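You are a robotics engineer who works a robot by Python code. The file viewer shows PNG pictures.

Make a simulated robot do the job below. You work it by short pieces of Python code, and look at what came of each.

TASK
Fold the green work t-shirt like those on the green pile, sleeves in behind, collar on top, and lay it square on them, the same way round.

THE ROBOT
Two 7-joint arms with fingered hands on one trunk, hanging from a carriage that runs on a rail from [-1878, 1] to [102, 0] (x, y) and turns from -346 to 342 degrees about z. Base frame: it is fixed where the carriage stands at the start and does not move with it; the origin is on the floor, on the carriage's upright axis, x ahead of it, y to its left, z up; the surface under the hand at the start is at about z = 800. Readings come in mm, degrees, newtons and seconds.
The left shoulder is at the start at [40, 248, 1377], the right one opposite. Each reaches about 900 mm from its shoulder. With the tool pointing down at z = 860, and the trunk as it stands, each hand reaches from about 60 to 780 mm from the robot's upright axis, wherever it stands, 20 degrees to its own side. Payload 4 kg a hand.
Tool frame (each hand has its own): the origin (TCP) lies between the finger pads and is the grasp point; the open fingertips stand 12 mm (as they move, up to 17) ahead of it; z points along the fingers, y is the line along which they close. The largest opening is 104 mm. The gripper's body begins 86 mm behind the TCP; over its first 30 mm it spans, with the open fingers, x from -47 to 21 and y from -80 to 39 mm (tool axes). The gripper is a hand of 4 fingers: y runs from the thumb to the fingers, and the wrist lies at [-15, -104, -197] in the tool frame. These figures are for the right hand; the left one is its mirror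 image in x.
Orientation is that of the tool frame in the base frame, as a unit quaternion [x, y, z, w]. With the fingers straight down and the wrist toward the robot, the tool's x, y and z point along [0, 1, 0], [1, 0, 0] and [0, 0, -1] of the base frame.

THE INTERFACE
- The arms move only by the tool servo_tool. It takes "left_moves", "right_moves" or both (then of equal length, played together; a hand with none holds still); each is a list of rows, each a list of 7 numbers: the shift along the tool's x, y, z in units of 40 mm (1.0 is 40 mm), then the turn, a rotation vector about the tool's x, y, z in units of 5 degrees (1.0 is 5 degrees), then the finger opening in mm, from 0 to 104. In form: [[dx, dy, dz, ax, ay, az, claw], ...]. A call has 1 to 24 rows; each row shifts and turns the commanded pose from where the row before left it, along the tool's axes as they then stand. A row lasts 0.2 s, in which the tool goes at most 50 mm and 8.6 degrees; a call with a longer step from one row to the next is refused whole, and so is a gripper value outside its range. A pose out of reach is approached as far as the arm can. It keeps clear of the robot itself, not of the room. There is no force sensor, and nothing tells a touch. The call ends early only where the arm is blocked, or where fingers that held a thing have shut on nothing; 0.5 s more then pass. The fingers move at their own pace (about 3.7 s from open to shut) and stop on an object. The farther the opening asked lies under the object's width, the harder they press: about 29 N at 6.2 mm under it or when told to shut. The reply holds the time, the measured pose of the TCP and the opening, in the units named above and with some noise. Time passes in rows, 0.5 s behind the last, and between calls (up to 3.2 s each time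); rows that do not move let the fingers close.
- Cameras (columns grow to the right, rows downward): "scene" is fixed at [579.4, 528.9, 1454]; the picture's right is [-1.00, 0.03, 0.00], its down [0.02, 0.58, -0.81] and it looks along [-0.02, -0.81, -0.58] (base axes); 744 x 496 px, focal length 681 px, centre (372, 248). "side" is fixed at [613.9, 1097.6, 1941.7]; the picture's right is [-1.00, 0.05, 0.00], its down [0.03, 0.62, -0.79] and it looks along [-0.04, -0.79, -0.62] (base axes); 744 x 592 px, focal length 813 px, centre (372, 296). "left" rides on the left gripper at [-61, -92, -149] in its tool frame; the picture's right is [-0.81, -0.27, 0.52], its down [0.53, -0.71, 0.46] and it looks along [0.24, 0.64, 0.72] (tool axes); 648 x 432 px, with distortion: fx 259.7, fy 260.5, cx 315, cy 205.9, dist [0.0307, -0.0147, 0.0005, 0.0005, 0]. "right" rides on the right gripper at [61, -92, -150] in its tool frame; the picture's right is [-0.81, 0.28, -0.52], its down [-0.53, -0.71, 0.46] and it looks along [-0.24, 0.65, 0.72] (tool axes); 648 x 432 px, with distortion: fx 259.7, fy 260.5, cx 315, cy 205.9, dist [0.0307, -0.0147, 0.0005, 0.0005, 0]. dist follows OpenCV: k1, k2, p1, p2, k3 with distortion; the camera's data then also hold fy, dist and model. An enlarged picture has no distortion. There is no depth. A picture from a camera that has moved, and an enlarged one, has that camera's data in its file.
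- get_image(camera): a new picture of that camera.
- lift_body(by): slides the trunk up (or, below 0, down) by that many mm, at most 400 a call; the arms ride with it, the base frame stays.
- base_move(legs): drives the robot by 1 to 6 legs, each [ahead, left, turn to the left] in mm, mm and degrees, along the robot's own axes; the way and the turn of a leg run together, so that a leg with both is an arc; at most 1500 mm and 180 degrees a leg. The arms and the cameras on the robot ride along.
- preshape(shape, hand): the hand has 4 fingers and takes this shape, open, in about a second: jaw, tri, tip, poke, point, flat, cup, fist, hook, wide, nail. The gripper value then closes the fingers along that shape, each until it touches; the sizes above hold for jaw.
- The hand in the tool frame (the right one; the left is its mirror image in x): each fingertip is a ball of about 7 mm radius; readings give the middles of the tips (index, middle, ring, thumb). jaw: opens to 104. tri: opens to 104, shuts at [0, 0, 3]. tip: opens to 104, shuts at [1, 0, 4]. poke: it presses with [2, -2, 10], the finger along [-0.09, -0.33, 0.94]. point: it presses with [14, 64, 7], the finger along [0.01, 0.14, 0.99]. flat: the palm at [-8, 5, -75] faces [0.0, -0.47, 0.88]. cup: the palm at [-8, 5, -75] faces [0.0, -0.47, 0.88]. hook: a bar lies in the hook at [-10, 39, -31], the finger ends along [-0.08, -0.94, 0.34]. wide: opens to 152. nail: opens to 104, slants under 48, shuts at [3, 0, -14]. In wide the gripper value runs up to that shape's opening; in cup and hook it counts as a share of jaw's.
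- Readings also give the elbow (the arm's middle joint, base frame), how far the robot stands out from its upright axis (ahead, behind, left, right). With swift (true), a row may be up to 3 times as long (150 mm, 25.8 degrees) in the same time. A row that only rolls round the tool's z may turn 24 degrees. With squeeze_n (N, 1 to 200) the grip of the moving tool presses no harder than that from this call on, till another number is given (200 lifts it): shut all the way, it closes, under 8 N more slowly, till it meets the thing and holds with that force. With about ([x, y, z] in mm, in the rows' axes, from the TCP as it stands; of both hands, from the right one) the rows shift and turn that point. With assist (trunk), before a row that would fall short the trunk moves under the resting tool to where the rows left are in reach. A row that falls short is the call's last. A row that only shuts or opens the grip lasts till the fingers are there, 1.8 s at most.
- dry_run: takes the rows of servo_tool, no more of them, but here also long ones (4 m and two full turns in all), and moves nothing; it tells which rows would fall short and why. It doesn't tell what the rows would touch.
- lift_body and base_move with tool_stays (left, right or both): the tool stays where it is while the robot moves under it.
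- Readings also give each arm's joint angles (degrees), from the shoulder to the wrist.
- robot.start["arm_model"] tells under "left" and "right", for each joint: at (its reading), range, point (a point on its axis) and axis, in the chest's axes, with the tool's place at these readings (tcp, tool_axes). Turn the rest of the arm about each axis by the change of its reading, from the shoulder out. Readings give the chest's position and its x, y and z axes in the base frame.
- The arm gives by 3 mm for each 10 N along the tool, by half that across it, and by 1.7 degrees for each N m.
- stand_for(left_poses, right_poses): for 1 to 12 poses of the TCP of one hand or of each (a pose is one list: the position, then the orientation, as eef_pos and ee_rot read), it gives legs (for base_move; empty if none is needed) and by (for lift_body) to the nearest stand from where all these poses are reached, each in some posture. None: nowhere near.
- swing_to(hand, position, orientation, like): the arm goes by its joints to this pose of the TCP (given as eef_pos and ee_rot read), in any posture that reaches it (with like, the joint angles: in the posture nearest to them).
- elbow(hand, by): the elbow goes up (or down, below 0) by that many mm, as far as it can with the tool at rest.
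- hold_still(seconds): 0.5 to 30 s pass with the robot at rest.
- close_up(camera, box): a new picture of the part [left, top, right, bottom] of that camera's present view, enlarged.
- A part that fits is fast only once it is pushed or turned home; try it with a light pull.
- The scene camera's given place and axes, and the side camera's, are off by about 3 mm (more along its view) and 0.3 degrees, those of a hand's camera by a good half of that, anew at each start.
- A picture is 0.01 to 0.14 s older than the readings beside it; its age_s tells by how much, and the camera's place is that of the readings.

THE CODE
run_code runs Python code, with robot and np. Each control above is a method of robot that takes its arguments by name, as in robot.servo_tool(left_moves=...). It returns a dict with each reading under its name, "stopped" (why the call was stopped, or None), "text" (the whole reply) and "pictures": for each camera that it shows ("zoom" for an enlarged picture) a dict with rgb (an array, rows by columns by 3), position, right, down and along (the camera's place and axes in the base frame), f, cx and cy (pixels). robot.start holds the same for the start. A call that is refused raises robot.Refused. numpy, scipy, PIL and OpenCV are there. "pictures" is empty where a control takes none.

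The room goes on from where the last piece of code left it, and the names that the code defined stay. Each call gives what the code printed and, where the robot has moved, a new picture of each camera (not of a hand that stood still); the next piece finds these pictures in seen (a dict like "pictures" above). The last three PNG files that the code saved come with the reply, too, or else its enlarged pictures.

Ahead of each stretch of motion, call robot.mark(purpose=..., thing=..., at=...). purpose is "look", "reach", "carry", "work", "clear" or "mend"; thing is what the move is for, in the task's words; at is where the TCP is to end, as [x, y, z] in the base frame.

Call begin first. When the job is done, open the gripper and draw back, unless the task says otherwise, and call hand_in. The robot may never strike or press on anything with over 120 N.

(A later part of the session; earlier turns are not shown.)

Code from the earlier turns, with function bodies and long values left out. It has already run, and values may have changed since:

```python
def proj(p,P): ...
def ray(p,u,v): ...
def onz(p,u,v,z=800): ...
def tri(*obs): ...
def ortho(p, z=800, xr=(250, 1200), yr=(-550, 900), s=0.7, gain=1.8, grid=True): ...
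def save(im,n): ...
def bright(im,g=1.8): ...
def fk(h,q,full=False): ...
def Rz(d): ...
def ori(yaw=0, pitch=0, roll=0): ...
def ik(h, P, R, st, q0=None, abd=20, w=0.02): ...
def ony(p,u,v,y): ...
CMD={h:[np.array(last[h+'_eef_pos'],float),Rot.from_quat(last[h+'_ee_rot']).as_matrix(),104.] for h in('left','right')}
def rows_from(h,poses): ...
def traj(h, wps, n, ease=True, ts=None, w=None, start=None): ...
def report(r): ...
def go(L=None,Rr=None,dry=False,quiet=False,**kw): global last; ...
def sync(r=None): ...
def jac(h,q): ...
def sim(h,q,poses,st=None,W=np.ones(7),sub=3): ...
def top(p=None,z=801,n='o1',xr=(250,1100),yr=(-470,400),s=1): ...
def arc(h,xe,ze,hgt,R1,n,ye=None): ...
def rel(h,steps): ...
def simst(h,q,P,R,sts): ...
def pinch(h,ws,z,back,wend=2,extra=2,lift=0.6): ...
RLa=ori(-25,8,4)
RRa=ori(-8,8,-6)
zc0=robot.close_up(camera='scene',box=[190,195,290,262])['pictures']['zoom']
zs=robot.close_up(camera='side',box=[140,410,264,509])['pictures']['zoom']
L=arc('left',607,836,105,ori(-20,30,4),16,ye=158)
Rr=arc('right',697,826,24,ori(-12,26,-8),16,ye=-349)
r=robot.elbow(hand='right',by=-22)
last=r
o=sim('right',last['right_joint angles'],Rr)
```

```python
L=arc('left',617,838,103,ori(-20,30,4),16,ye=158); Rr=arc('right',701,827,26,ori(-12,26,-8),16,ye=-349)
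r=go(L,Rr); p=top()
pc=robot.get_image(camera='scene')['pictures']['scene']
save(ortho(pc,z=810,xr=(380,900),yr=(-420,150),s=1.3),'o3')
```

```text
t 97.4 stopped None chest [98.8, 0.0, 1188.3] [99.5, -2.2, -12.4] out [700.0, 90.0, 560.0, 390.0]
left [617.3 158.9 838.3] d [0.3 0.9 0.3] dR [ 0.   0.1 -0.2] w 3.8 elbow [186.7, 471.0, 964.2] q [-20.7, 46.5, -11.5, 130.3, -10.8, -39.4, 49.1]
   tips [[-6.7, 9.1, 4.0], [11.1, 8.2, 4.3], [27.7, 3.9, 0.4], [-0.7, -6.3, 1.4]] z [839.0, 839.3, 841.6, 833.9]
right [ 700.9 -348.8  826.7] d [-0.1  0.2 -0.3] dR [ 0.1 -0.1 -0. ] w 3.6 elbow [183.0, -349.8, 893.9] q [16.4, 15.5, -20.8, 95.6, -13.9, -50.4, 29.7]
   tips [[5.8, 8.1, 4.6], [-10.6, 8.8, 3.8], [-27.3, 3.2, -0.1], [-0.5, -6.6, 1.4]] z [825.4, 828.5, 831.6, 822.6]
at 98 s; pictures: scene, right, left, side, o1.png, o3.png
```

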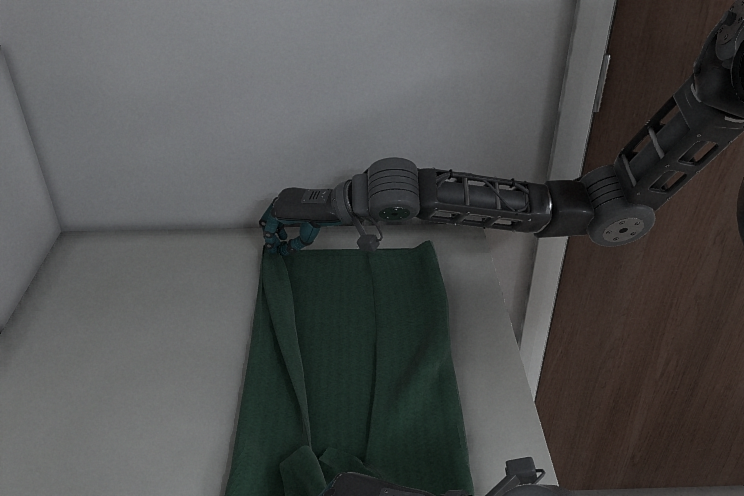

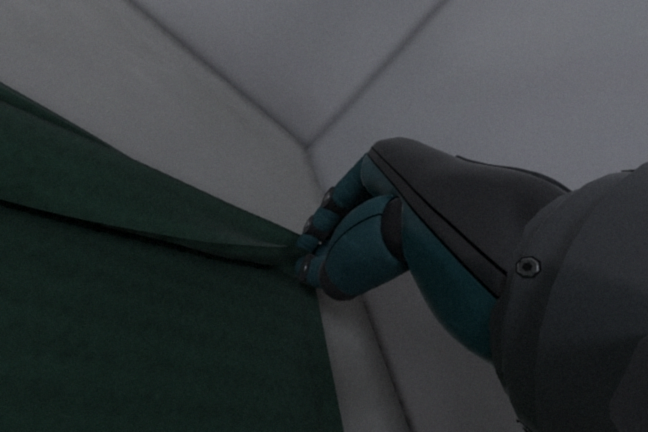

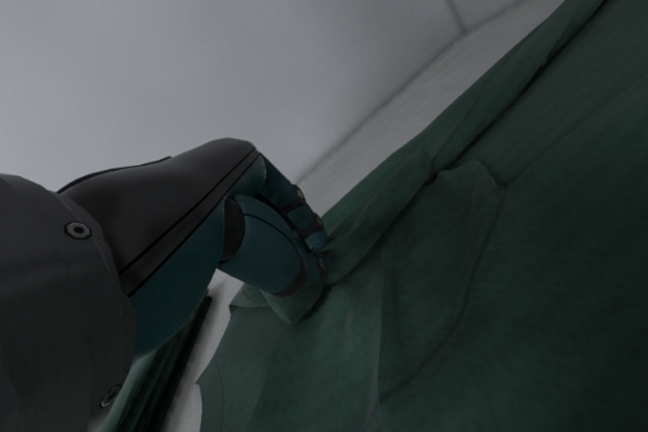

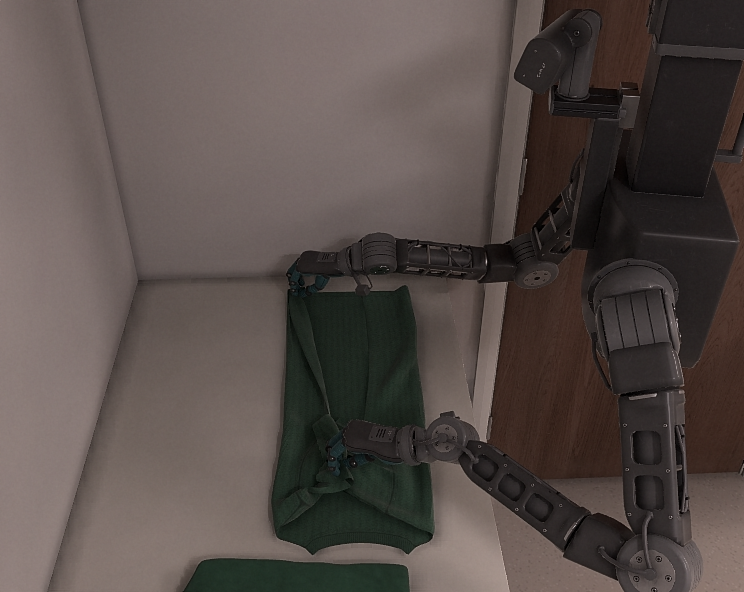

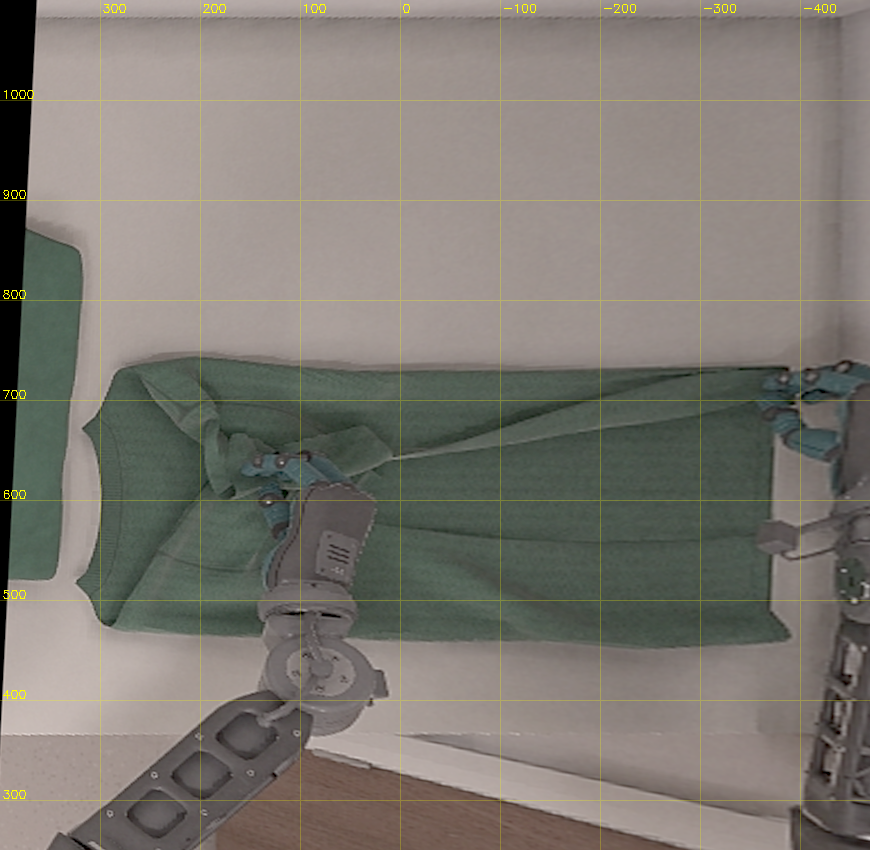

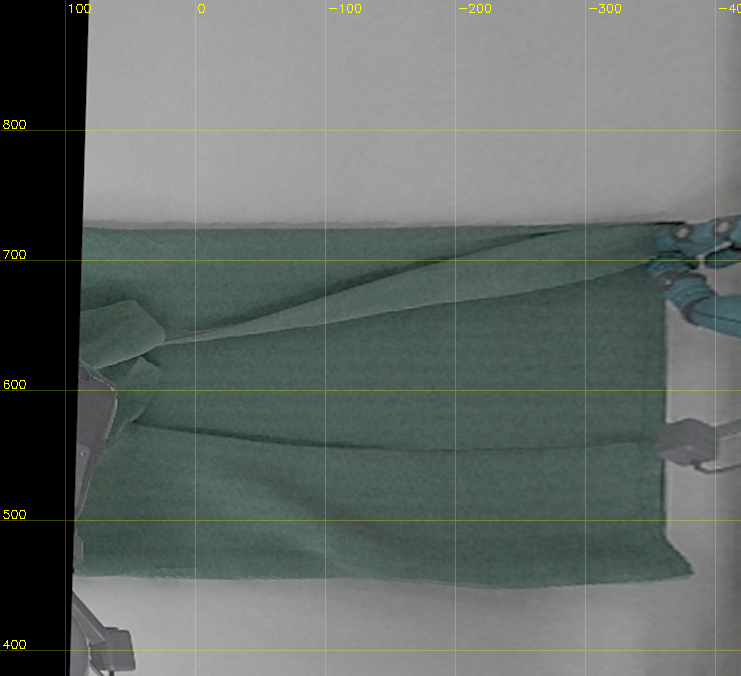

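```python
robot.mark(purpose='clear',thing='green work t-shirt (far side)',at=[535,165,860])
L=traj('left',[((603,160,838),ori(-20,12,4)),((575,163,836),ori(-20,-6,4)),((530,166,836),ori(-20,-10,4)),((515,168,875),ori(-20,-10,4))],13,ts=[0.25,0.5,0.8,1],w=np.array([12,22,32]+[40]*10))
Rr=traj('right',[((688,-348,828),ori(-12,10,-5)),((660,-347,829),ori(-12,-6,-2)),((605,-345,827),ori(-12,-10,-2)),((590,-335,870),ori(-12,-10,-2))],13,ts=[0.25,0.5,0.8,1],w=np.array([12,22,32]+[40]*10))
o=sim('right',last['right_joint angles'],Rr); print(o[-1],min(x[1][1] for x in o))
o=sim('left',last['left_joint angles'],L); print(o[-1])
go(L,Rr,dry=True)
```

```text
(array([ 24. ,  18.4, -16.1, 106.1,  15.6, -97.9,  18.3]), array([ 214., -376.,  917.]), array([ 521., -329., 1083.]), 0.0) -376.0
(array([  1.4,  59. , -17.8, 141.6,  37.2, -87.4,  41.2]), array([ 282.,  494., 1014.]), array([ 451.,  193., 1088.]), 0.0)
left_moves max step 16.8 7.3
right_moves max step 20.9 6.6
every row is in reach
left fingertips at the last pose, as now bent (base frame): [[520.0, 160.0, 869.0], [525.0, 177.0, 870.0], [528.0, 193.0, 876.0], [509.0, 171.0, 874.0]]
right fingertips at the last pose, as now bent (base frame): [[598.0, -331.0, 865.0], [596.0, -348.0, 865.0], [588.0, -362.0, 870.0], [583.0, -334.0, 869.0]]
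at 98 s; pictures: scene, side
```

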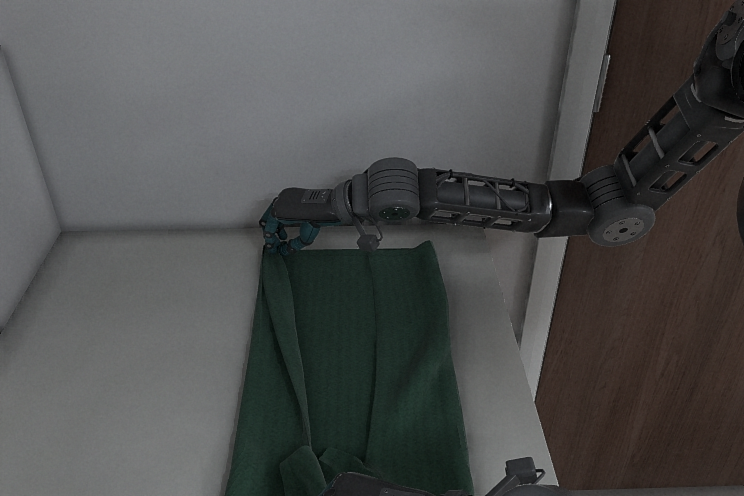

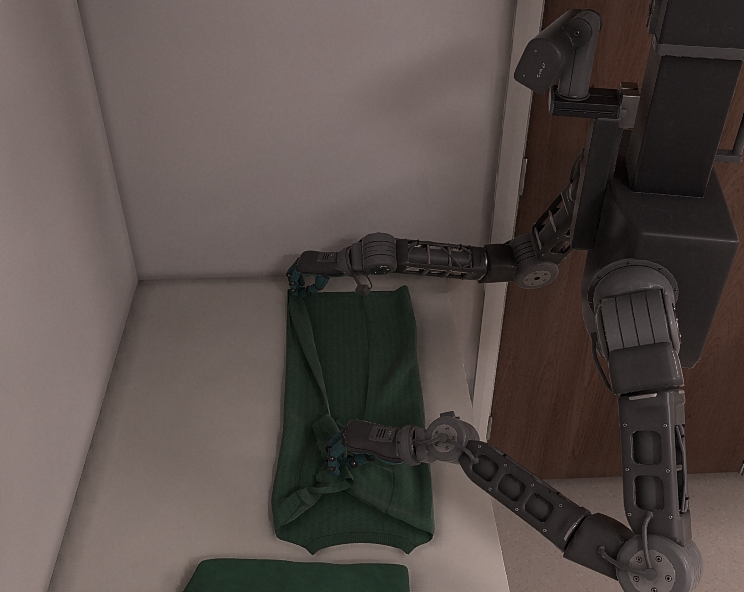

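```python
robot.mark(purpose='work',thing='green work t-shirt (far side)',at=[617,158,838])
r=robot.lift_body(by=135,tool_stays='both'); last=r; report(r); sync()
L=traj('left',[((603,160,838),ori(-20,12,4)),((575,163,836),ori(-20,-6,4)),((530,166,836),ori(-20,-10,4)),((515,168,875),ori(-20,-10,4))],13,ts=[0.25,0.5,0.8,1],w=np.array([12,22,32]+[40]*10))
Rr=traj('right',[((688,-348,828),ori(-15,10,-5)),((660,-343,829),ori(-20,-6,-3)),((606,-338,827),ori(-22,-10,-3)),((590,-315,870),ori(-22,-10,-3))],13,ts=[0.25,0.5,0.8,1],w=np.array([12,22,32]+[40]*10))
o=sim('right',last['right_joint angles'],Rr); print([x[1] for x in o[::2]])
go(L,Rr,dry=True)
```

```text
t 100.0 stopped None chest [98.4, -0.2, 1322.6] [99.5, -2.2, -12.4] out [700.0, 100.0, 480.0, 360.0]
left [616.5 158.3 837.7] d [-0.5  0.3 -0.3] dR [ 0.1  0.1 -0.3] w 3.8 elbow [150.9, 406.9, 1049.0] q [-21.1, 31.0, -14.3, 109.1, -27.9, -20.8, 51.7]
   tips [[-6.7, 9.1, 4.0], [11.1, 8.2, 4.3], [27.7, 3.9, 0.4], [-0.7, -6.3, 1.4]] z [838.4, 838.7, 841.0, 833.3]
right [ 700.7 -349.   826.6] d [-0.3  0.  -0.4] dR [ 0.1 -0.1  0.3] w 3.6 elbow [178.9, -315.8, 1016.7] q [13.8, 9.6, -19.5, 74.9, -29.3, -30.7, 41.2]
   tips [[5.8, 8.1, 4.6], [-10.6, 8.8, 3.8], [-27.3, 3.2, -0.1], [-0.5, -6.6, 1.4]] z [825.4, 828.4, 831.5, 822.5]
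[array([ 183., -322., 1020.]), array([ 197., -333., 1028.]), array([ 215., -337., 1037.]), array([ 222., -336., 1040.]), array([ 193., -340., 1029.]), array([ 181., -340., 1024.]), array([ 180., -338., 1024.])]
left_moves max step 16.8 7.3
right_moves max step 20.4 6.8
every row is in reach
left fingertips at the last pose, as now bent (base frame): [[521.0, 160.0, 869.0], [526.0, 176.0, 870.0], [529.0, 193.0, 876.0], [509.0, 170.0, 874.0]]
right fingertips at the last pose, as now bent (base frame): [[599.0, -312.0, 865.0], [594.0, -328.0, 866.0], [583.0, -341.0, 871.0], [584.0, -312.0, 870.0]]
at 100 s; pictures: scene, side
```

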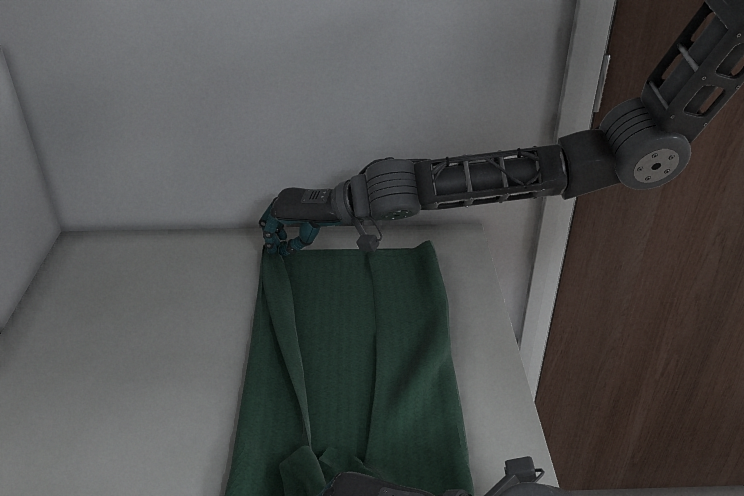

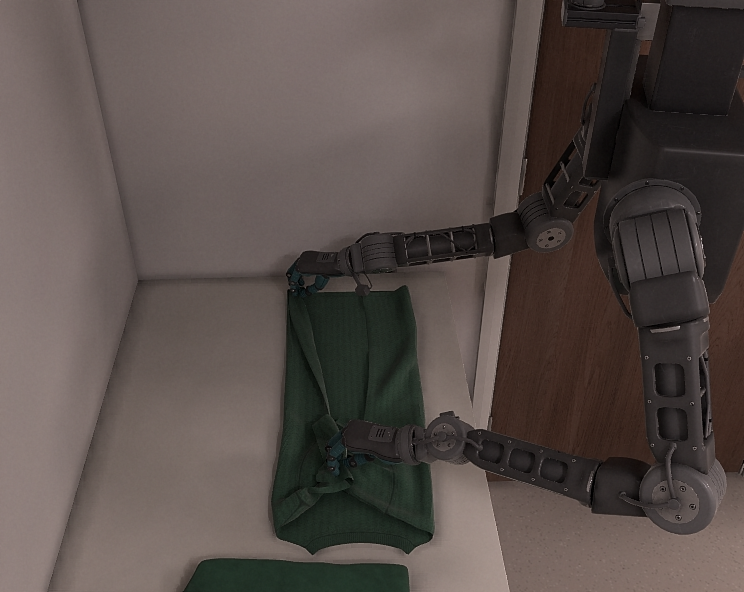

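```python
robot.mark(purpose='clear',thing='green work t-shirt (far side)',at=[515,168,875])
L=[(CMD['left'][0],CMD['left'][1],10)]+[(a,b,max(c,18)) for a,b,c in L]; Rr=[(CMD['right'][0],CMD['right'][1],10)]+[(a,b,max(c,18)) for a,b,c in Rr]
r=go(L,Rr); p=top()
zc=robot.close_up(camera='scene',box=[180,220,520,496])['pictures']['zoom']
zs=robot.close_up(camera='side',box=[250,390,470,565])['pictures']['zoom']
save(bright(zc['rgb'],2.2),'z2');save(bright(zs['rgb']),'z1')
```

```text
t 104.2 stopped None chest [98.3, -0.2, 1323.1] [99.5, -2.2, -12.4] out [610.0, 90.0, 580.0, 390.0]
left [515.  167.8 875. ] d [ 0.  -0.2  0. ] dR [-0.3 -0.2  0.2] w 39.6 elbow [246.9, 480.0, 1117.1] q [-6.4, 53.6, -28.5, 127.8, 20.3, -69.9, 40.4]
   tips [[-6.4, 27.1, 4.4], [10.4, 27.1, 3.7], [28.2, 28.1, -0.3], [0.2, -28.2, 3.1]] z [865.7, 867.5, 872.4, 876.7]
right [ 590.2 -314.5  870.7] d [0.2 0.5 0.7] dR [-0.1 -0.1 -0.3] w 39.9 elbow [181.0, -342.9, 1024.8] q [15.5, 14.3, -20.8, 95.1, 2.8, -82.4, 30.0]
   tips [[5.7, 26.7, 4.1], [-10.9, 27.0, 4.5], [-27.2, 28.3, -0.3], [-0.9, -27.9, 2.2]] z [861.8, 862.2, 867.5, 873.4]
at 104 s; pictures: scene, right, left, side, o1.png, z2.png, z1.png
```

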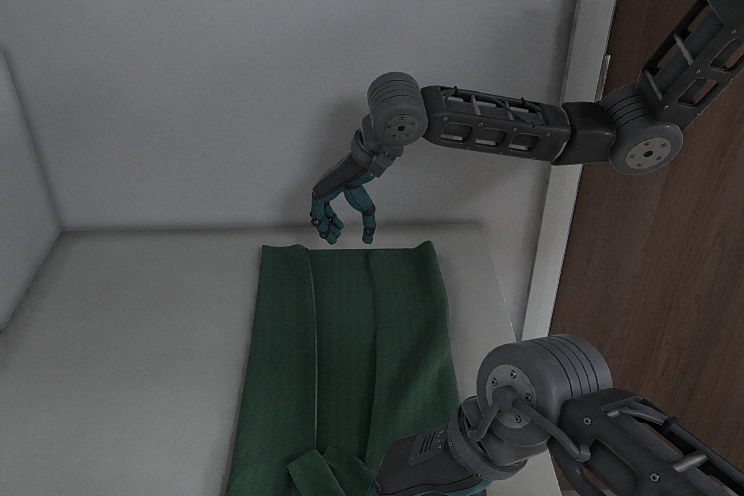

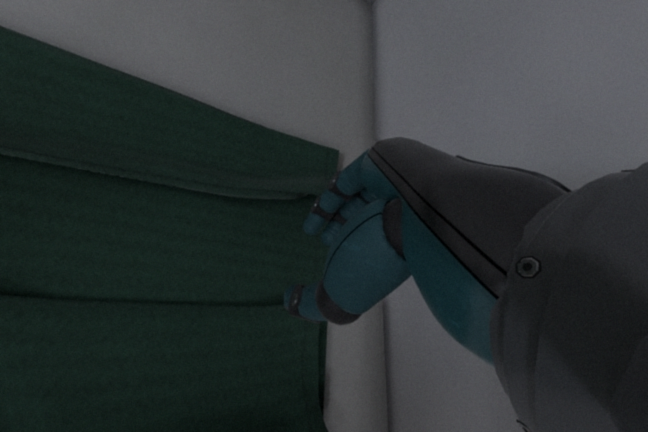

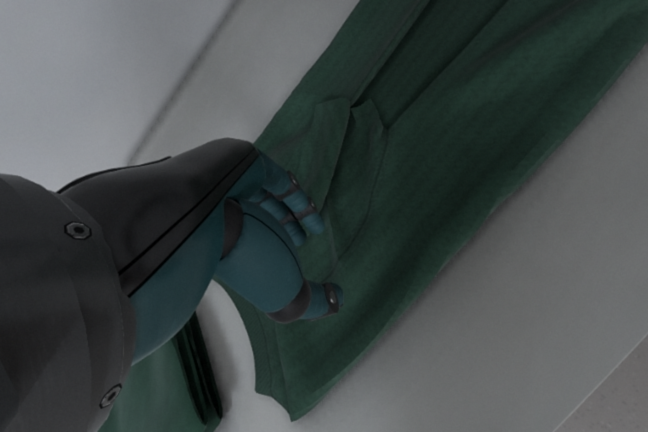

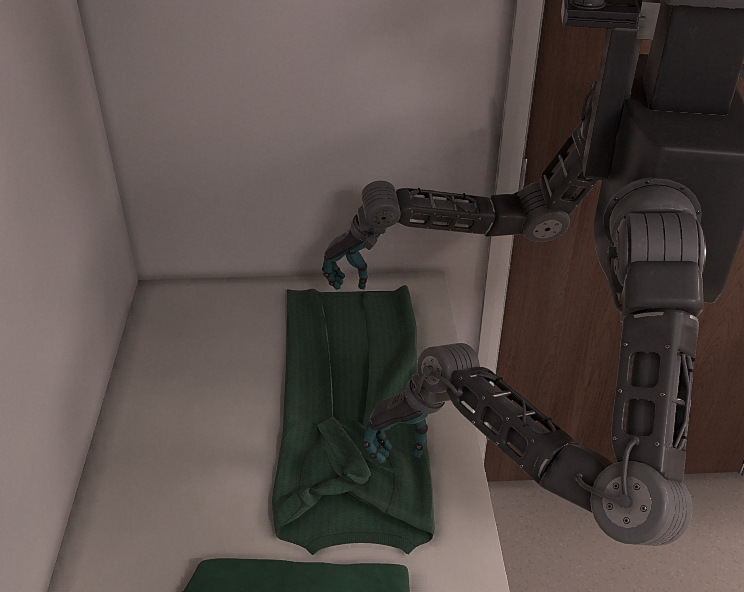

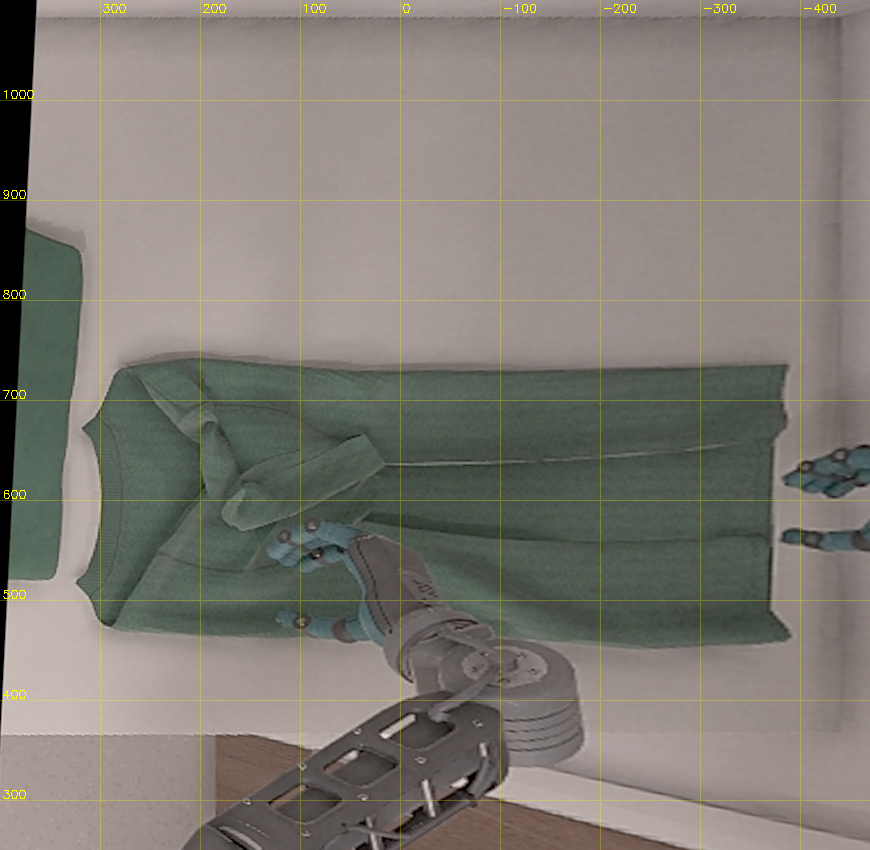

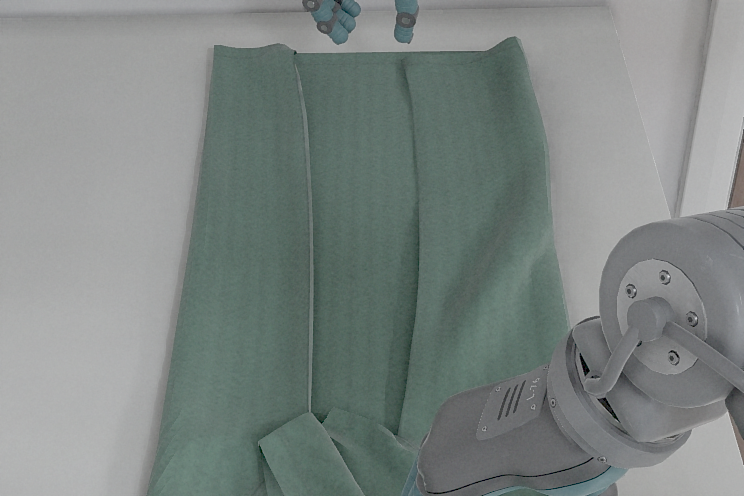

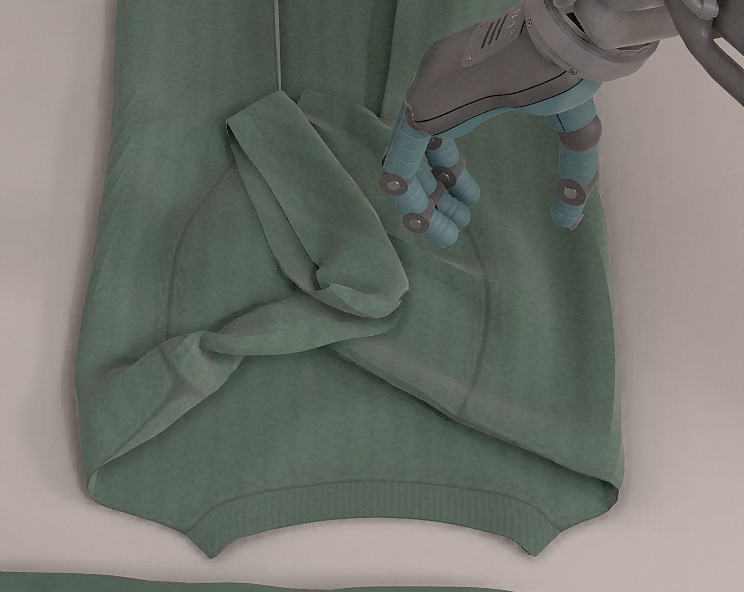

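```python
zl=robot.close_up(camera='left',box=[250,60,430,240])['pictures']['zoom']
save(bright(zl['rgb'],2.2),'z2')
print('cuff corner',tri((zs,226,123),(zc,258,444)),'armpit',tri((zs,282,90),(zc,310,412)))
for z in (815,830):
    print(z,[onz(zs,u,v,z).round(0)[:2].tolist() for u,v in [(226,123),(282,90),(320,280),(408,290),(395,320),(200,340),(300,345),(95,480),(88,495),(618,495),(212,558),(535,557),(330,345)]])
```

```text
cuff corner (array([662.74980799,  54.68179458, 816.60651743]), [np.float64(2.6), np.float64(2.6)]) armpit (array([631.46614557,  34.91199923, 820.52455777]), [np.float64(2.6), np.float64(2.6)])
815 [[665.0, 51.0], [634.0, 28.0], [616.0, 164.0], [570.0, 172.0], [578.0, 192.0], [678.0, 199.0], [627.0, 205.0], [728.0, 281.0], [731.0, 290.0], [475.0, 302.0], [671.0, 328.0], [518.0, 335.0], [612.0, 206.0]]
830 [[664.0, 65.0], [634.0, 42.0], [616.0, 176.0], [571.0, 185.0], [579.0, 204.0], [677.0, 211.0], [627.0, 217.0], [726.0, 292.0], [729.0, 300.0], [477.0, 313.0], [670.0, 338.0], [520.0, 345.0], [612.0, 218.0]]
at 104 s; pictures: z2.png
```

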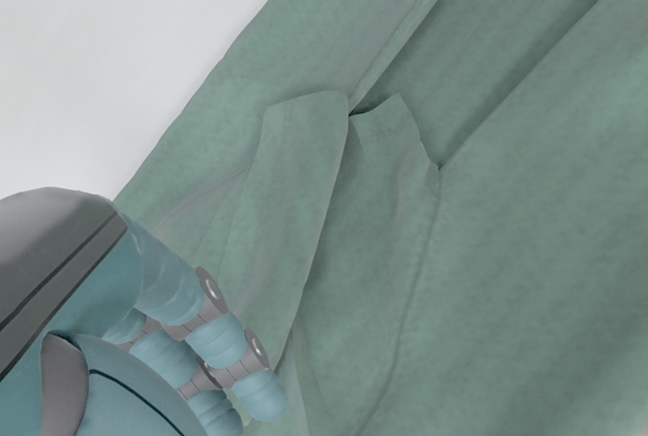

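```python
save(ortho(zs,z=806,xr=(440,770),yr=(150,370),s=2.6,gain=2),'o1')
RLc=ori(-90,6,4); RRc=ori(90,2,-9)
L=traj('left',[((600,225,890),ori(-50,0,4)),((690,260,850),RLc),((692,261,812),RLc)],22,ts=[0.4,0.82,1],w=50)
Rr=traj('right',[((545,-60,910),ori(25,-5,-6)),((515,200,890),ori(80,0,-9)),((512,262,848),RRc),((512,265,812),RRc)],22,ts=[0.36,0.72,0.86,1],w=50)
ol=sim('left',last['left_joint angles'],L); orr=sim('right',last['right_joint angles'],Rr)
for a_,b_ in list(zip(ol,orr))[1::4]: print(a_,'\n   ',b_)
go(L,Rr,dry=True)
```

```text
(array([ -6.6,  56.8, -27.1, 127.3,  24. , -65.7,  36.9]), array([ 253.,  490., 1132.]), array([ 459.,  207., 1091.]), 0.0) 
    (array([ 14.6,  13.9, -24. ,  98.5,   3.5, -82.7,  27. ]), array([ 175., -339., 1023.]), array([ 513., -266., 1091.]), 0.0)
(array([ -6.1,  65.6, -24.9, 122.8,  37. , -50.2,  22.3]), array([ 265.,  515., 1175.]), array([ 491.,  256., 1094.]), 0.0) 
    (array([ 14.2,  11.6, -35.3, 105.9,   4.7, -82.8,  18.2]), array([ 174., -320., 1018.]), array([ 481., -173., 1111.]), 0.0)
(array([  2.7,  71.2, -30.5, 110.6,  67.5, -35.2, -15.7]), array([ 287.,  522., 1205.]), array([ 548.,  316., 1086.]), 0.0) 
    (array([ 18.8,   4. , -51.2, 101.7,   9.7, -77. ,   3.2]), array([ 205., -276., 1021.]), array([ 460.,  -51., 1113.]), 0.0)
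(array([ 17.6,  58.7, -32.6,  83.9,  99.1, -53.2, -71.3]), array([ 326.,  479., 1157.]), array([ 647.,  369., 1059.]), 0.0) 
    (array([ 28.4, -11.4, -63.9,  78.5,  26.6, -63.7, -23.1]), array([ 261., -197., 1055.]), array([ 474.,   82., 1092.]), 0.0)
(array([ 26.2,  49.4, -34.3,  65.4, 102.3, -66.8, -93.3]), array([ 360.,  437., 1133.]), array([ 692.,  385., 1026.]), 0.0) 
    (array([ 33. , -26.6, -66.3,  47.5,  41.9, -49.7, -48.6]), array([ 279., -120., 1097.]), array([ 496.,  152., 1036.]), 0.0)
(array([ 27. ,  46.2, -35. ,  59.6, 101.9, -66.4, -97.4]), array([ 365.,  423., 1123.]), array([693., 386., 998.]), 0.0) 
    (array([ 33. , -29.7, -65.7,  38. ,  44.3, -44.5, -54.2]), array([ 277., -104., 1105.]), array([ 496.,  154., 1005.]), 0.0)
left_moves max step 18.8 5.9
right_moves max step 48.2 9.4
right hand would fall short: row 18, 19, 20, 21, 22 (row 18: joint 2 at its end (1 is at the shoulder); short by 7.0 mm and 1.0 degrees; the last pose is in reach with the trunk moved by -200.0 mm; with assist the robot looks for a place from which the rows are in reach)
left fingertips at the last pose, as now bent (base frame): [[686.0, 234.0, 811.0], [703.0, 234.0, 812.0], [720.0, 234.0, 817.0], [692.0, 289.0, 806.0]]
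right fingertips at the last pose, as now bent (base frame): [[510.0, 293.0, 808.0], [527.0, 293.0, 811.0], [542.0, 293.0, 817.0], [516.0, 238.0, 808.0]]
at 104 s; pictures: scene, side, o1.png
```

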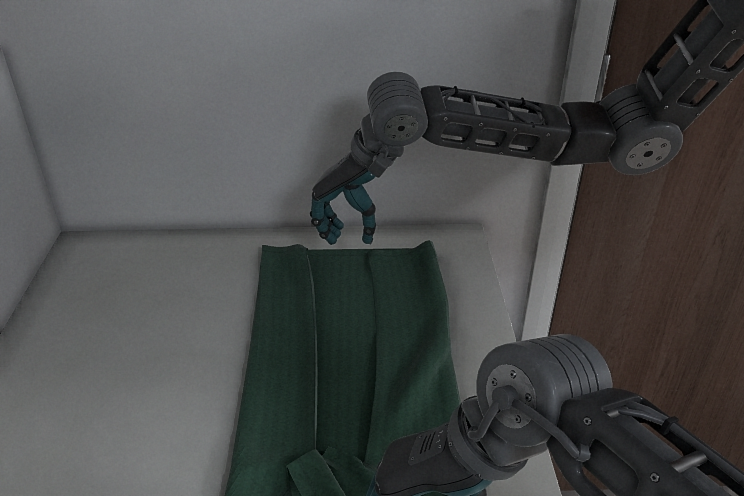

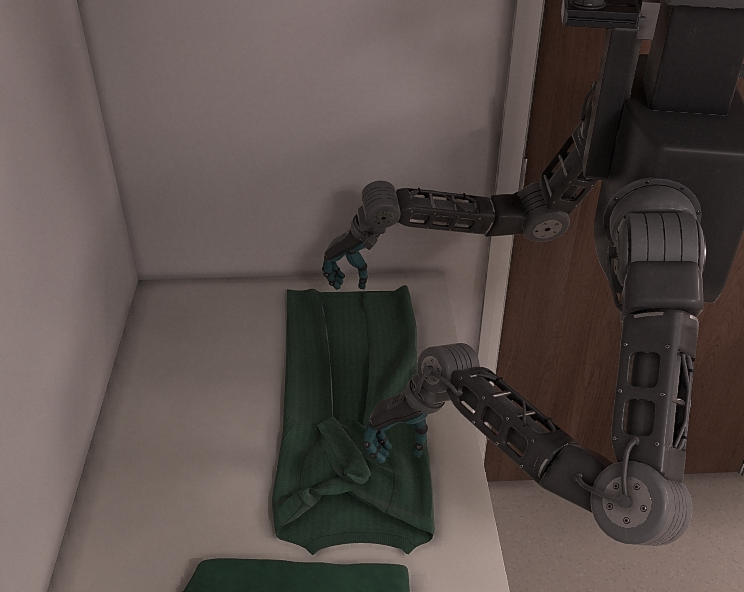

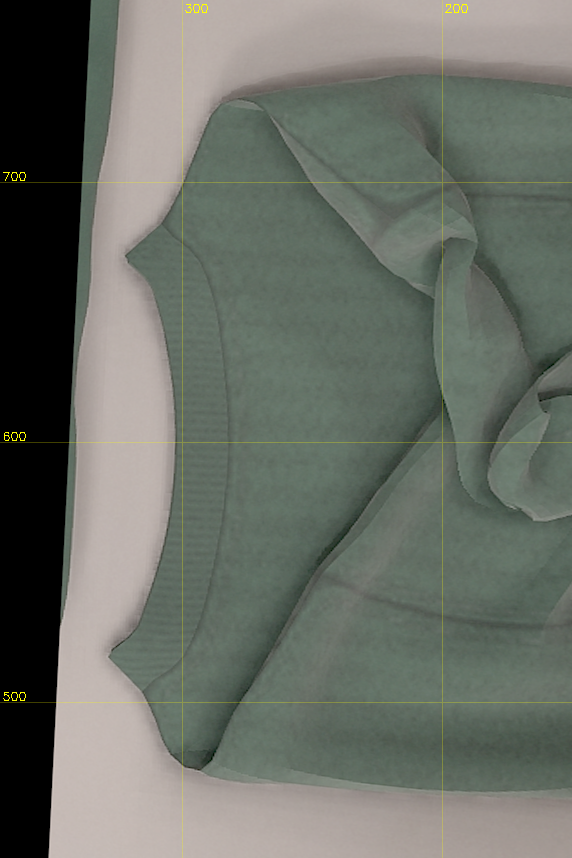

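```python
def ridealong(dh):
    c=np.array([99.,0,0]); return {h:(Rz(dh)@(CMD[h][0]-c)+c,Rz(dh)@CMD[h][1],CMD[h][2]) for h in CMD}
RLc=ori(-90,6,9); RLd=ori(-85,12,9)
for hd,cz in [(0,1323),(3,1323),(3,1280)]:
    s_=ridealong(hd+12.4); st=(99,hd,cz)
    L=traj('left',[((640,190,880),ori(-55,6,6)),((703,150,850),RLd),((702,160,831),RLd),((692,256,830),RLd),((692,259,812),RLc)],22,ts=[0.35,0.55,0.63,0.9,1],w=50,start=s_['left'])
    Rr=traj('right',[((560,20,910),ori(35,-5,-6)),((515,210,890),ori(80,0,-9)),((510,266,848),RRc),((508,270,812),RRc)],22,ts=[0.36,0.72,0.86,1],w=50,start=s_['right'])
    ol=sim('left',last['left_joint angles'],L,st); orr=sim('right',last['right_joint angles'],Rr,st)
    print(hd,cz,s_['left'][0].round(),s_['right'][0].round())
    for i in (11,15,21): print('  L',ol[i],'\n  R',orr[i])
```

```text
0 1323 [469. 253. 875.] [ 646. -202.  870.]
  L (array([ 39.3,  27.7, -46. ,  59.6,  95. , -57.9, -87.8]), array([ 344.,  380., 1106.]), array([ 674.,  292., 1019.]), 0.0) 
  R (array([ 22.2,   1.7, -53.9,  95.8,  15.2, -71.6,  -5. ]), array([ 279., -233., 1029.]), array([ 472.,   52., 1104.]), 0.0)
  L (array([ 37.7,  31.5, -42.6,  54.8,  99.7, -62.1, -97.1]), array([ 333.,  400., 1109.]), array([ 667.,  364., 1002.]), 0.0) 
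  R (array([ 30. ,  -9.6, -61.2,  73.5,  30.3, -58.4, -27.9]), array([ 310., -167., 1057.]), array([ 486.,  138., 1068.]), 0.0)
  L (array([  40.9,   31.1,  -45.1,   48.2,   97. ,  -66.2, -103.1]), array([ 345.,  397., 1119.]), array([676., 383., 997.]), 0.0) 
  R (array([ 30.8, -15.5, -62.7,  56.2,  37.1, -47.3, -40.3]), array([ 308., -136., 1068.]), array([ 492.,  159., 1005.]), 0.0)
3 1323 [455. 272. 875.] [ 656. -173.  870.]
  L (array([ 42. ,  22.9, -47. ,  54.8,  94. , -59.4, -89.7]), array([ 342.,  367., 1109.]), array([ 674.,  292., 1019.]), 0.0) 
  R (array([ 21. ,   4.2, -52.2,  98.6,  14.6, -72.2,  -3.7]), array([ 286., -239., 1026.]), array([ 472.,   50., 1104.]), 0.0)
  L (array([ 41. ,  26.6, -43.8,  49.7,  98.2, -63.7, -98.8]), array([ 332.,  388., 1111.]), array([ 667.,  364., 1002.]), 0.0) 
  R (array([ 29.3,  -6.9, -59.8,  76.5,  29.3, -59. , -26. ]), array([ 318., -172., 1053.]), array([ 486.,  138., 1068.]), 0.0)
  L (array([  44.5,   25.8,  -46.3,   42.2,   95.6,  -67.6, -105.4]), array([ 346.,  383., 1123.]), array([676., 383., 997.]), 0.0) 
  R (array([ 30.2, -12.3, -61.6,  59.9,  35.7, -47.9, -37.7]), array([ 316., -142., 1061.]), array([ 492.,  159., 1005.]), 0.0)
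3 1280 [455. 272. 875.] [ 656. -173.  870.]
  L (array([ 41.6,  25.4, -43.9,  62.9,  90.3, -62.4, -82.6]), array([ 337.,  381., 1069.]), array([ 674.,  292., 1019.]), 0.0) 
  R (array([ 23.3,   3.4, -51.2, 102.8,  15.9, -78.5,  -2.8]), array([ 298., -234.,  989.]), array([ 472.,   50., 1104.]), 0.0)
  L (array([ 39.9,  29.8, -40.6,  59. ,  94.8, -66.1, -91.3]), array([ 323.,  404., 1071.]), array([ 667.,  364., 1002.]), 0.0) 
  R (array([ 30.7,  -7. , -58.3,  81.9,  29.2, -65.1, -24.1]), array([ 325., -171., 1014.]), array([ 486.,  138., 1068.]), 0.0)
  L (array([ 43. ,  29.7, -43.1,  53. ,  92.5, -70.3, -97.6]), array([ 334.,  404., 1082.]), array([676., 383., 997.]), 0.0) 
  R (array([ 30.6, -11. , -60.3,  67.8,  33.9, -54.5, -34.1]), array([ 320., -149., 1018.]), array([ 492.,  159., 1005.]), 0.0)
at 104 s; pictures: none, as the robot has not moved
```

```python
robot.mark(purpose='reach',thing='green work t-shirt (shoulders)',at=[692,259,812])
r=robot.base_move(legs=[[0,0,12.4]],tool_stays='left'); last=r; sync(); report(r)
L=traj('left',[((640,150,878),ori(-60,6,6)),((703,140,850),RLd),((702,155,831),RLd),((693,252,830),RLd),((692,257,836),RLc)],22,ts=[0.36,0.55,0.63,0.93,1],w=50)
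Rr=traj('right',[((555,10,910),ori(35,-5,-6)),((512,200,890),ori(78,0,-9)),((508,266,848),RRc),((507,270,834),RRc)],22,ts=[0.38,0.74,0.9,1],w=50)
go(L,Rr,dry=True)
ol=sim('left',last['left_joint angles'],L); orr=sim('right',last['right_joint angles'],Rr)
def seg(a,b,c,d):
    t=np.linspace(0,1,20)[:,None]; A=a+(b-a)*t; B=c+(d-c)*t
    return np.linalg.norm(A[:,None]-B[None],axis=2).min()
print([int(min(seg(a_[1],a_[2],b_[2],Rr[i][0]),seg(a_[2],L[i][0],b_[2],Rr[i][0]))) for i,(a_,b_) in enumerate(zip(ol,orr))])
```

```text
t 106.6 stopped None chest [98.4, -0.3, 1323.1] [100.6, -1.0, 0.4] out [610.0, 90.0, 520.0, 390.0]
left [515.2 167.3 874.9] d [0. 0. 0.] dR [0. 0. 0.] w 39.6 elbow [202.2, 440.1, 1068.0] q [9.2, 39.6, -39.6, 119.1, 20.4, -75.2, 27.6]
   tips [[-6.4, 27.1, 4.4], [10.4, 27.1, 3.7], [28.2, 28.1, -0.3], [0.2, -28.2, 3.1]] z [865.3, 867.2, 872.2, 876.9]
right [ 646.5 -202.   870.5] d [0. 0. 0.] dR [0. 0. 0.] w 39.9 elbow [252.1, -317.1, 1025.0] q [15.5, 14.3, -20.8, 95.0, 2.8, -82.4, 30.0]
   tips [[5.7, 26.7, 4.1], [-10.9, 27.0, 4.5], [-27.2, 28.3, -0.3], [-0.9, -27.9, 2.2]] z [861.6, 862.0, 867.4, 873.2]
left_moves max step 26.9 8.1
right_moves max step 34.9 7.4
every row is in reach
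left fingertips at the last pose, as now bent (base frame): [[687.0, 230.0, 834.0], [703.0, 230.0, 837.0], [719.0, 230.0, 844.0], [692.0, 285.0, 830.0]]
right fingertips at the last pose, as now bent (base frame): [[502.0, 297.0, 830.0], [519.0, 297.0, 833.0], [534.0, 298.0, 840.0], [508.0, 242.0, 830.0]]
[372, 352, 328, 300, 270, 240, 211, 187, 170, 167, 176, 180, 181, 181, 181, 180, 180, 180, 181, 182, 183, 184]
at 107 s; pictures: scene, right, side
```

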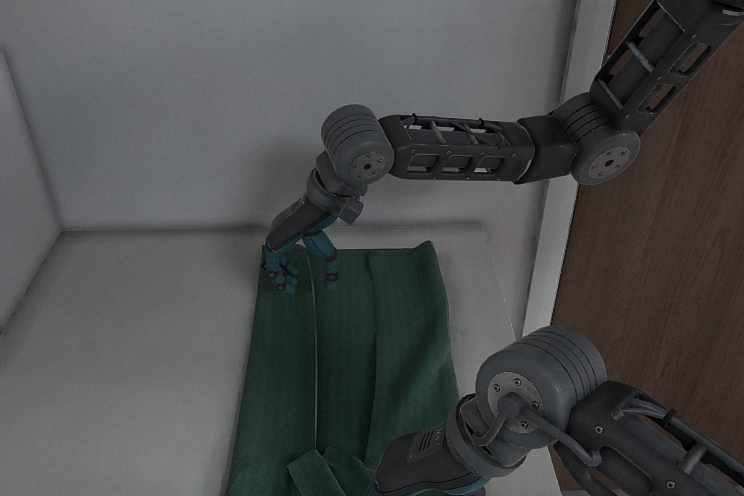

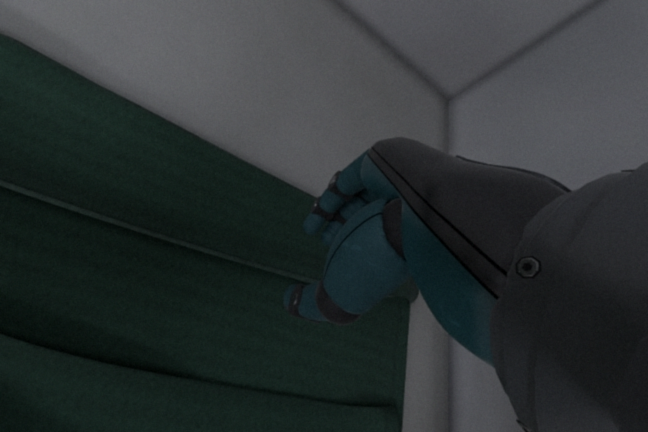

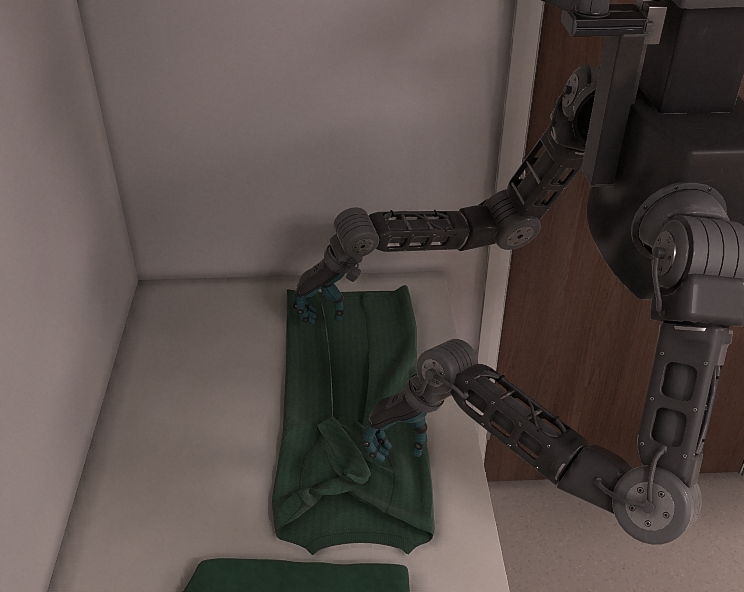

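```python
r=go(L,Rr)
zs=robot.close_up(camera='side',box=[250,410,470,585])['pictures']['zoom']
pl=robot.get_image(camera='left')['pictures']['left']; pr=robot.get_image(camera='right')['pictures']['right']
save(bright(zs['rgb']),'z1')
save(ortho(pl,z=806,xr=(560,780),yr=(120,360),s=2.4,gain=2.3),'o1'); save(ortho(pr,z=806,xr=(430,650),yr=(150,390),s=2.4,gain=2.3),'o2')
```

```text
t 111.6 stopped None chest [98.2, -0.2, 1323.1] [100.6, -1.0, 0.4] out [630.0, 90.0, 480.0, 310.0]
left [692.1 257.5 836.3] d [0.1 0.5 0.3] dR [0.  0.  0.1] w 48.1 elbow [336.9, 404.0, 1118.0] q [39.9, 32.1, -41.5, 53.4, 93.5, -68.4, -98.8]
   tips [[-5.8, 31.7, 4.1], [10.9, 32.5, 4.1], [28.6, 33.4, 0.1], [-0.1, -32.6, 3.4]] z [834.7, 837.3, 844.1, 829.5]
right [506.8 270.3 834. ] d [-0.2  0.3  0. ] dR [-0.1 -0.1  0.2] w 48.4 elbow [374.8, -163.1, 1114.9] q [48.4, -9.6, -87.6, 61.0, 53.7, -39.3, -21.4]
   tips [[6.1, 31.5, 4.3], [-12.0, 31.3, 4.5], [-27.6, 33.2, 0.2], [-1.1, -32.7, 3.1]] z [829.9, 832.5, 839.3, 830.0]
at 112 s; pictures: scene, right, left, side, z1.png, o1.png, o2.png
```

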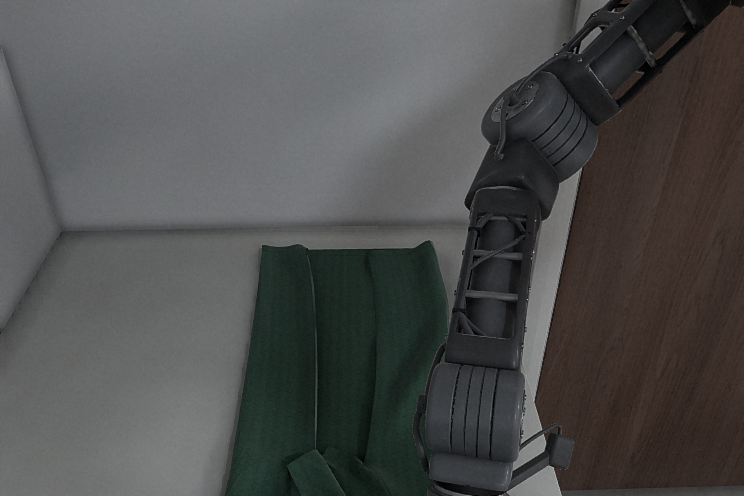

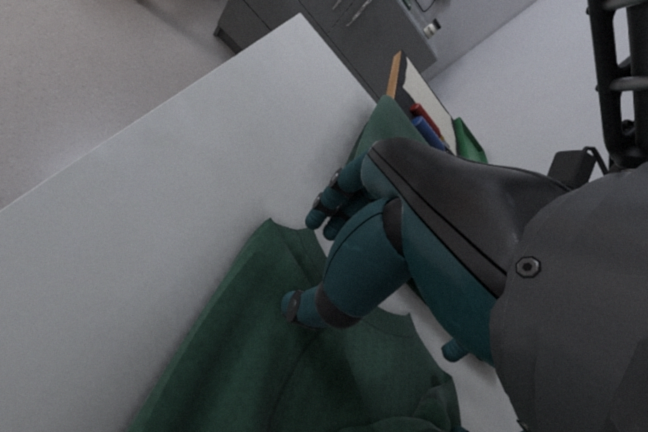

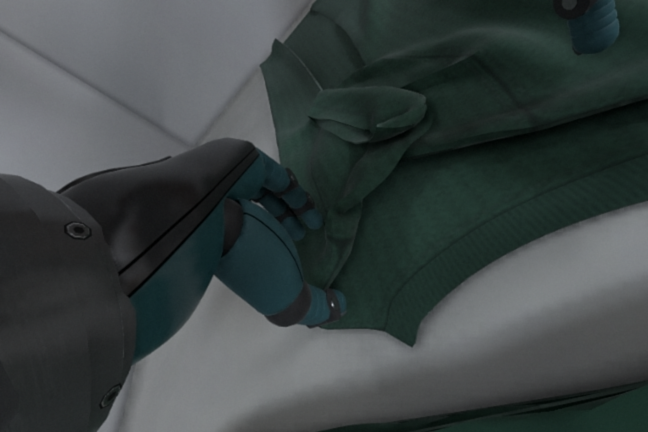

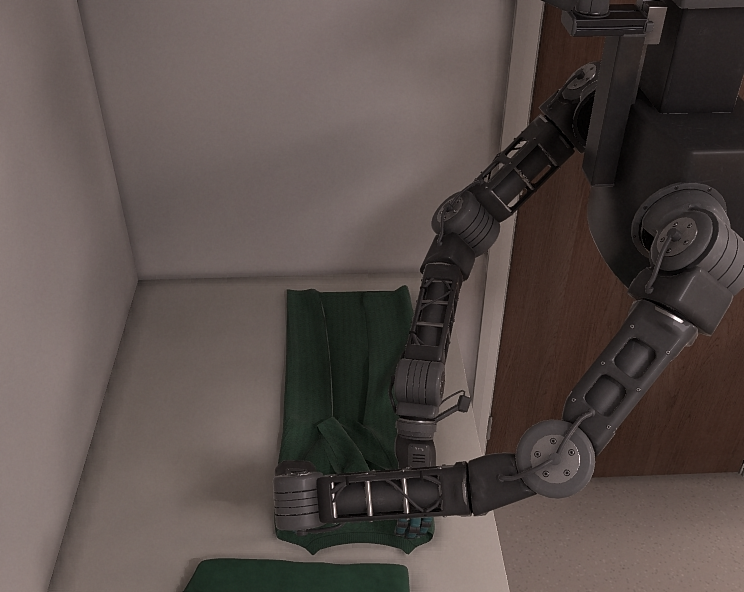

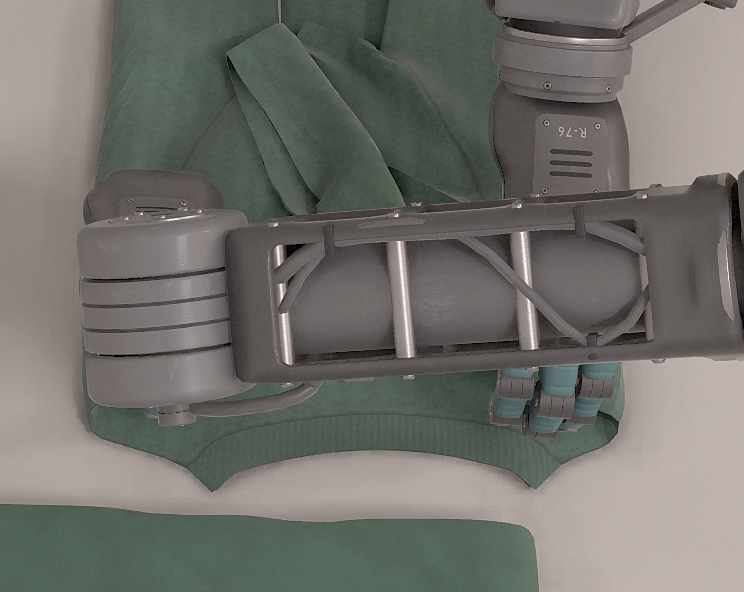

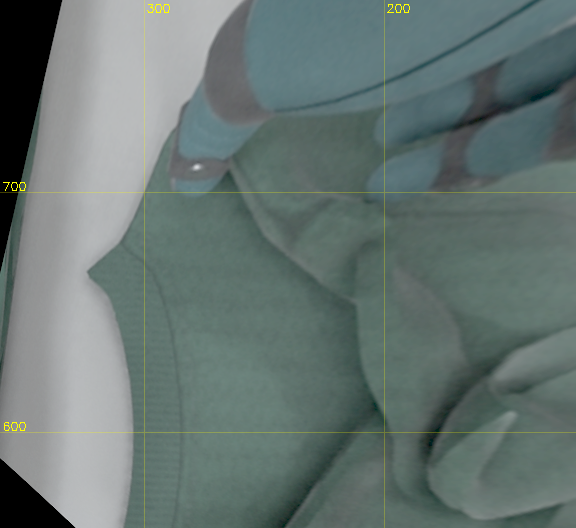

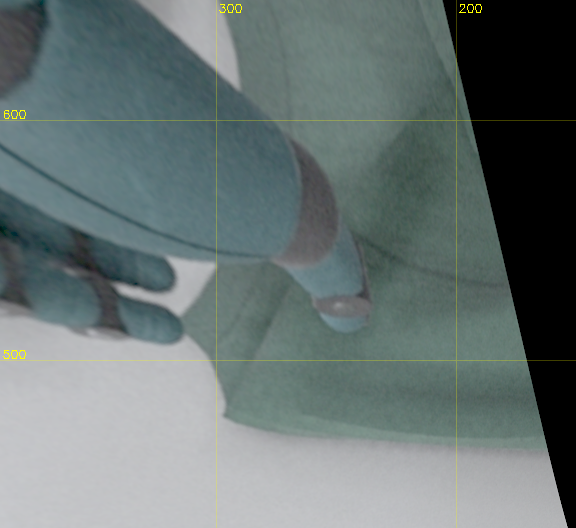

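```python
L=traj('left',[((692,257,822),ori(-90,4,8)),((692,257,811.5),ori(-90,4,8))],5,ts=[0.55,1])
Rr=traj('right',[((509,263,823),ori(90,1,-7)),((509,263,811.5),ori(90,1,-7))],5,ts=[0.55,1])
r=go(L,Rr)
ws=[45,40,35,30,25,20,15,10,6,6]
L=[(np.array([692,257,811.5]),ori(-90,4+4*min(i,8)/8,8),w) for i,w in enumerate(ws)]
Rr=[(np.array([509,263,811.5]),ori(90,1+5*min(i,8)/8,-7),w) for i,w in enumerate(ws)]
r=go(L,Rr,squeeze_n=10)
zl=robot.close_up(camera='left',box=[230,160,470,340])['pictures']['zoom']
zr=robot.close_up(camera='right',box=[190,160,430,340])['pictures']['zoom']
save(bright(zl['rgb'],2.2),'z2');save(bright(zr['rgb'],2.2),'z1')
```

```text
t 113.0 stopped None chest [98.8, -0.2, 1323.2] [100.6, -1.0, 0.4] out [630.0, 90.0, 470.0, 310.0]
left [692.3 257.3 813.9] d [0.3 0.3 2.4] dR [-0.2 -0.1  0.3] w 49.0 elbow [344.0, 392.0, 1115.9] q [40.6, 29.6, -42.5, 48.8, 91.7, -67.5, -100.4]
   tips [[-5.8, 31.7, 4.1], [10.9, 32.5, 4.1], [28.6, 33.4, 0.1], [0.8, -31.9, 3.2]] z [811.3, 813.7, 820.3, 808.5]
right [509.5 264.2 813.8] d [0.5 1.2 2.3] dR [ 0.1 -0.2  0.1] w 50.2 elbow [370.0, -156.1, 1112.0] q [47.2, -10.8, -87.1, 56.2, 57.9, -38.6, -26.5]
   tips [[6.1, 31.5, 4.3], [-12.0, 31.3, 4.5], [-27.6, 33.2, 0.2], [-0.8, -34.5, 3.6]] z [809.4, 811.5, 817.7, 809.6]
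t 115.8 stopped None chest [98.7, -0.4, 1323.0] [100.6, -1.0, 0.4] out [630.0, 90.0, 460.0, 310.0]
left [692.5 257.1 812.8] d [0.5 0.1 1.3] dR [-0.1 -0.1  0.4] w 13.0 elbow [347.1, 386.1, 1115.2] q [40.8, 28.3, -40.4, 44.6, 94.8, -69.3, -104.7]
   tips [[-6.0, 10.7, 3.2], [10.8, 11.8, 2.5], [27.4, 9.6, 0.0], [-1.6, -8.0, 1.0]] z [810.3, 813.5, 818.0, 810.5]
right [509.4 263.  812.3] d [0.4 0.  0.8] dR [-0.2 -0.1  0.2] w 14.2 elbow [367.1, -170.9, 1102.1] q [45.4, -8.2, -85.9, 58.2, 60.3, -34.3, -30.2]
   tips [[5.9, 9.7, 3.0], [-11.6, 11.6, 2.5], [-26.9, 9.4, 0.4], [0.7, -5.8, 0.1]] z [809.6, 812.4, 816.2, 811.5]
at 116 s; pictures: scene, right, left, side, z2.png, z1.png
```

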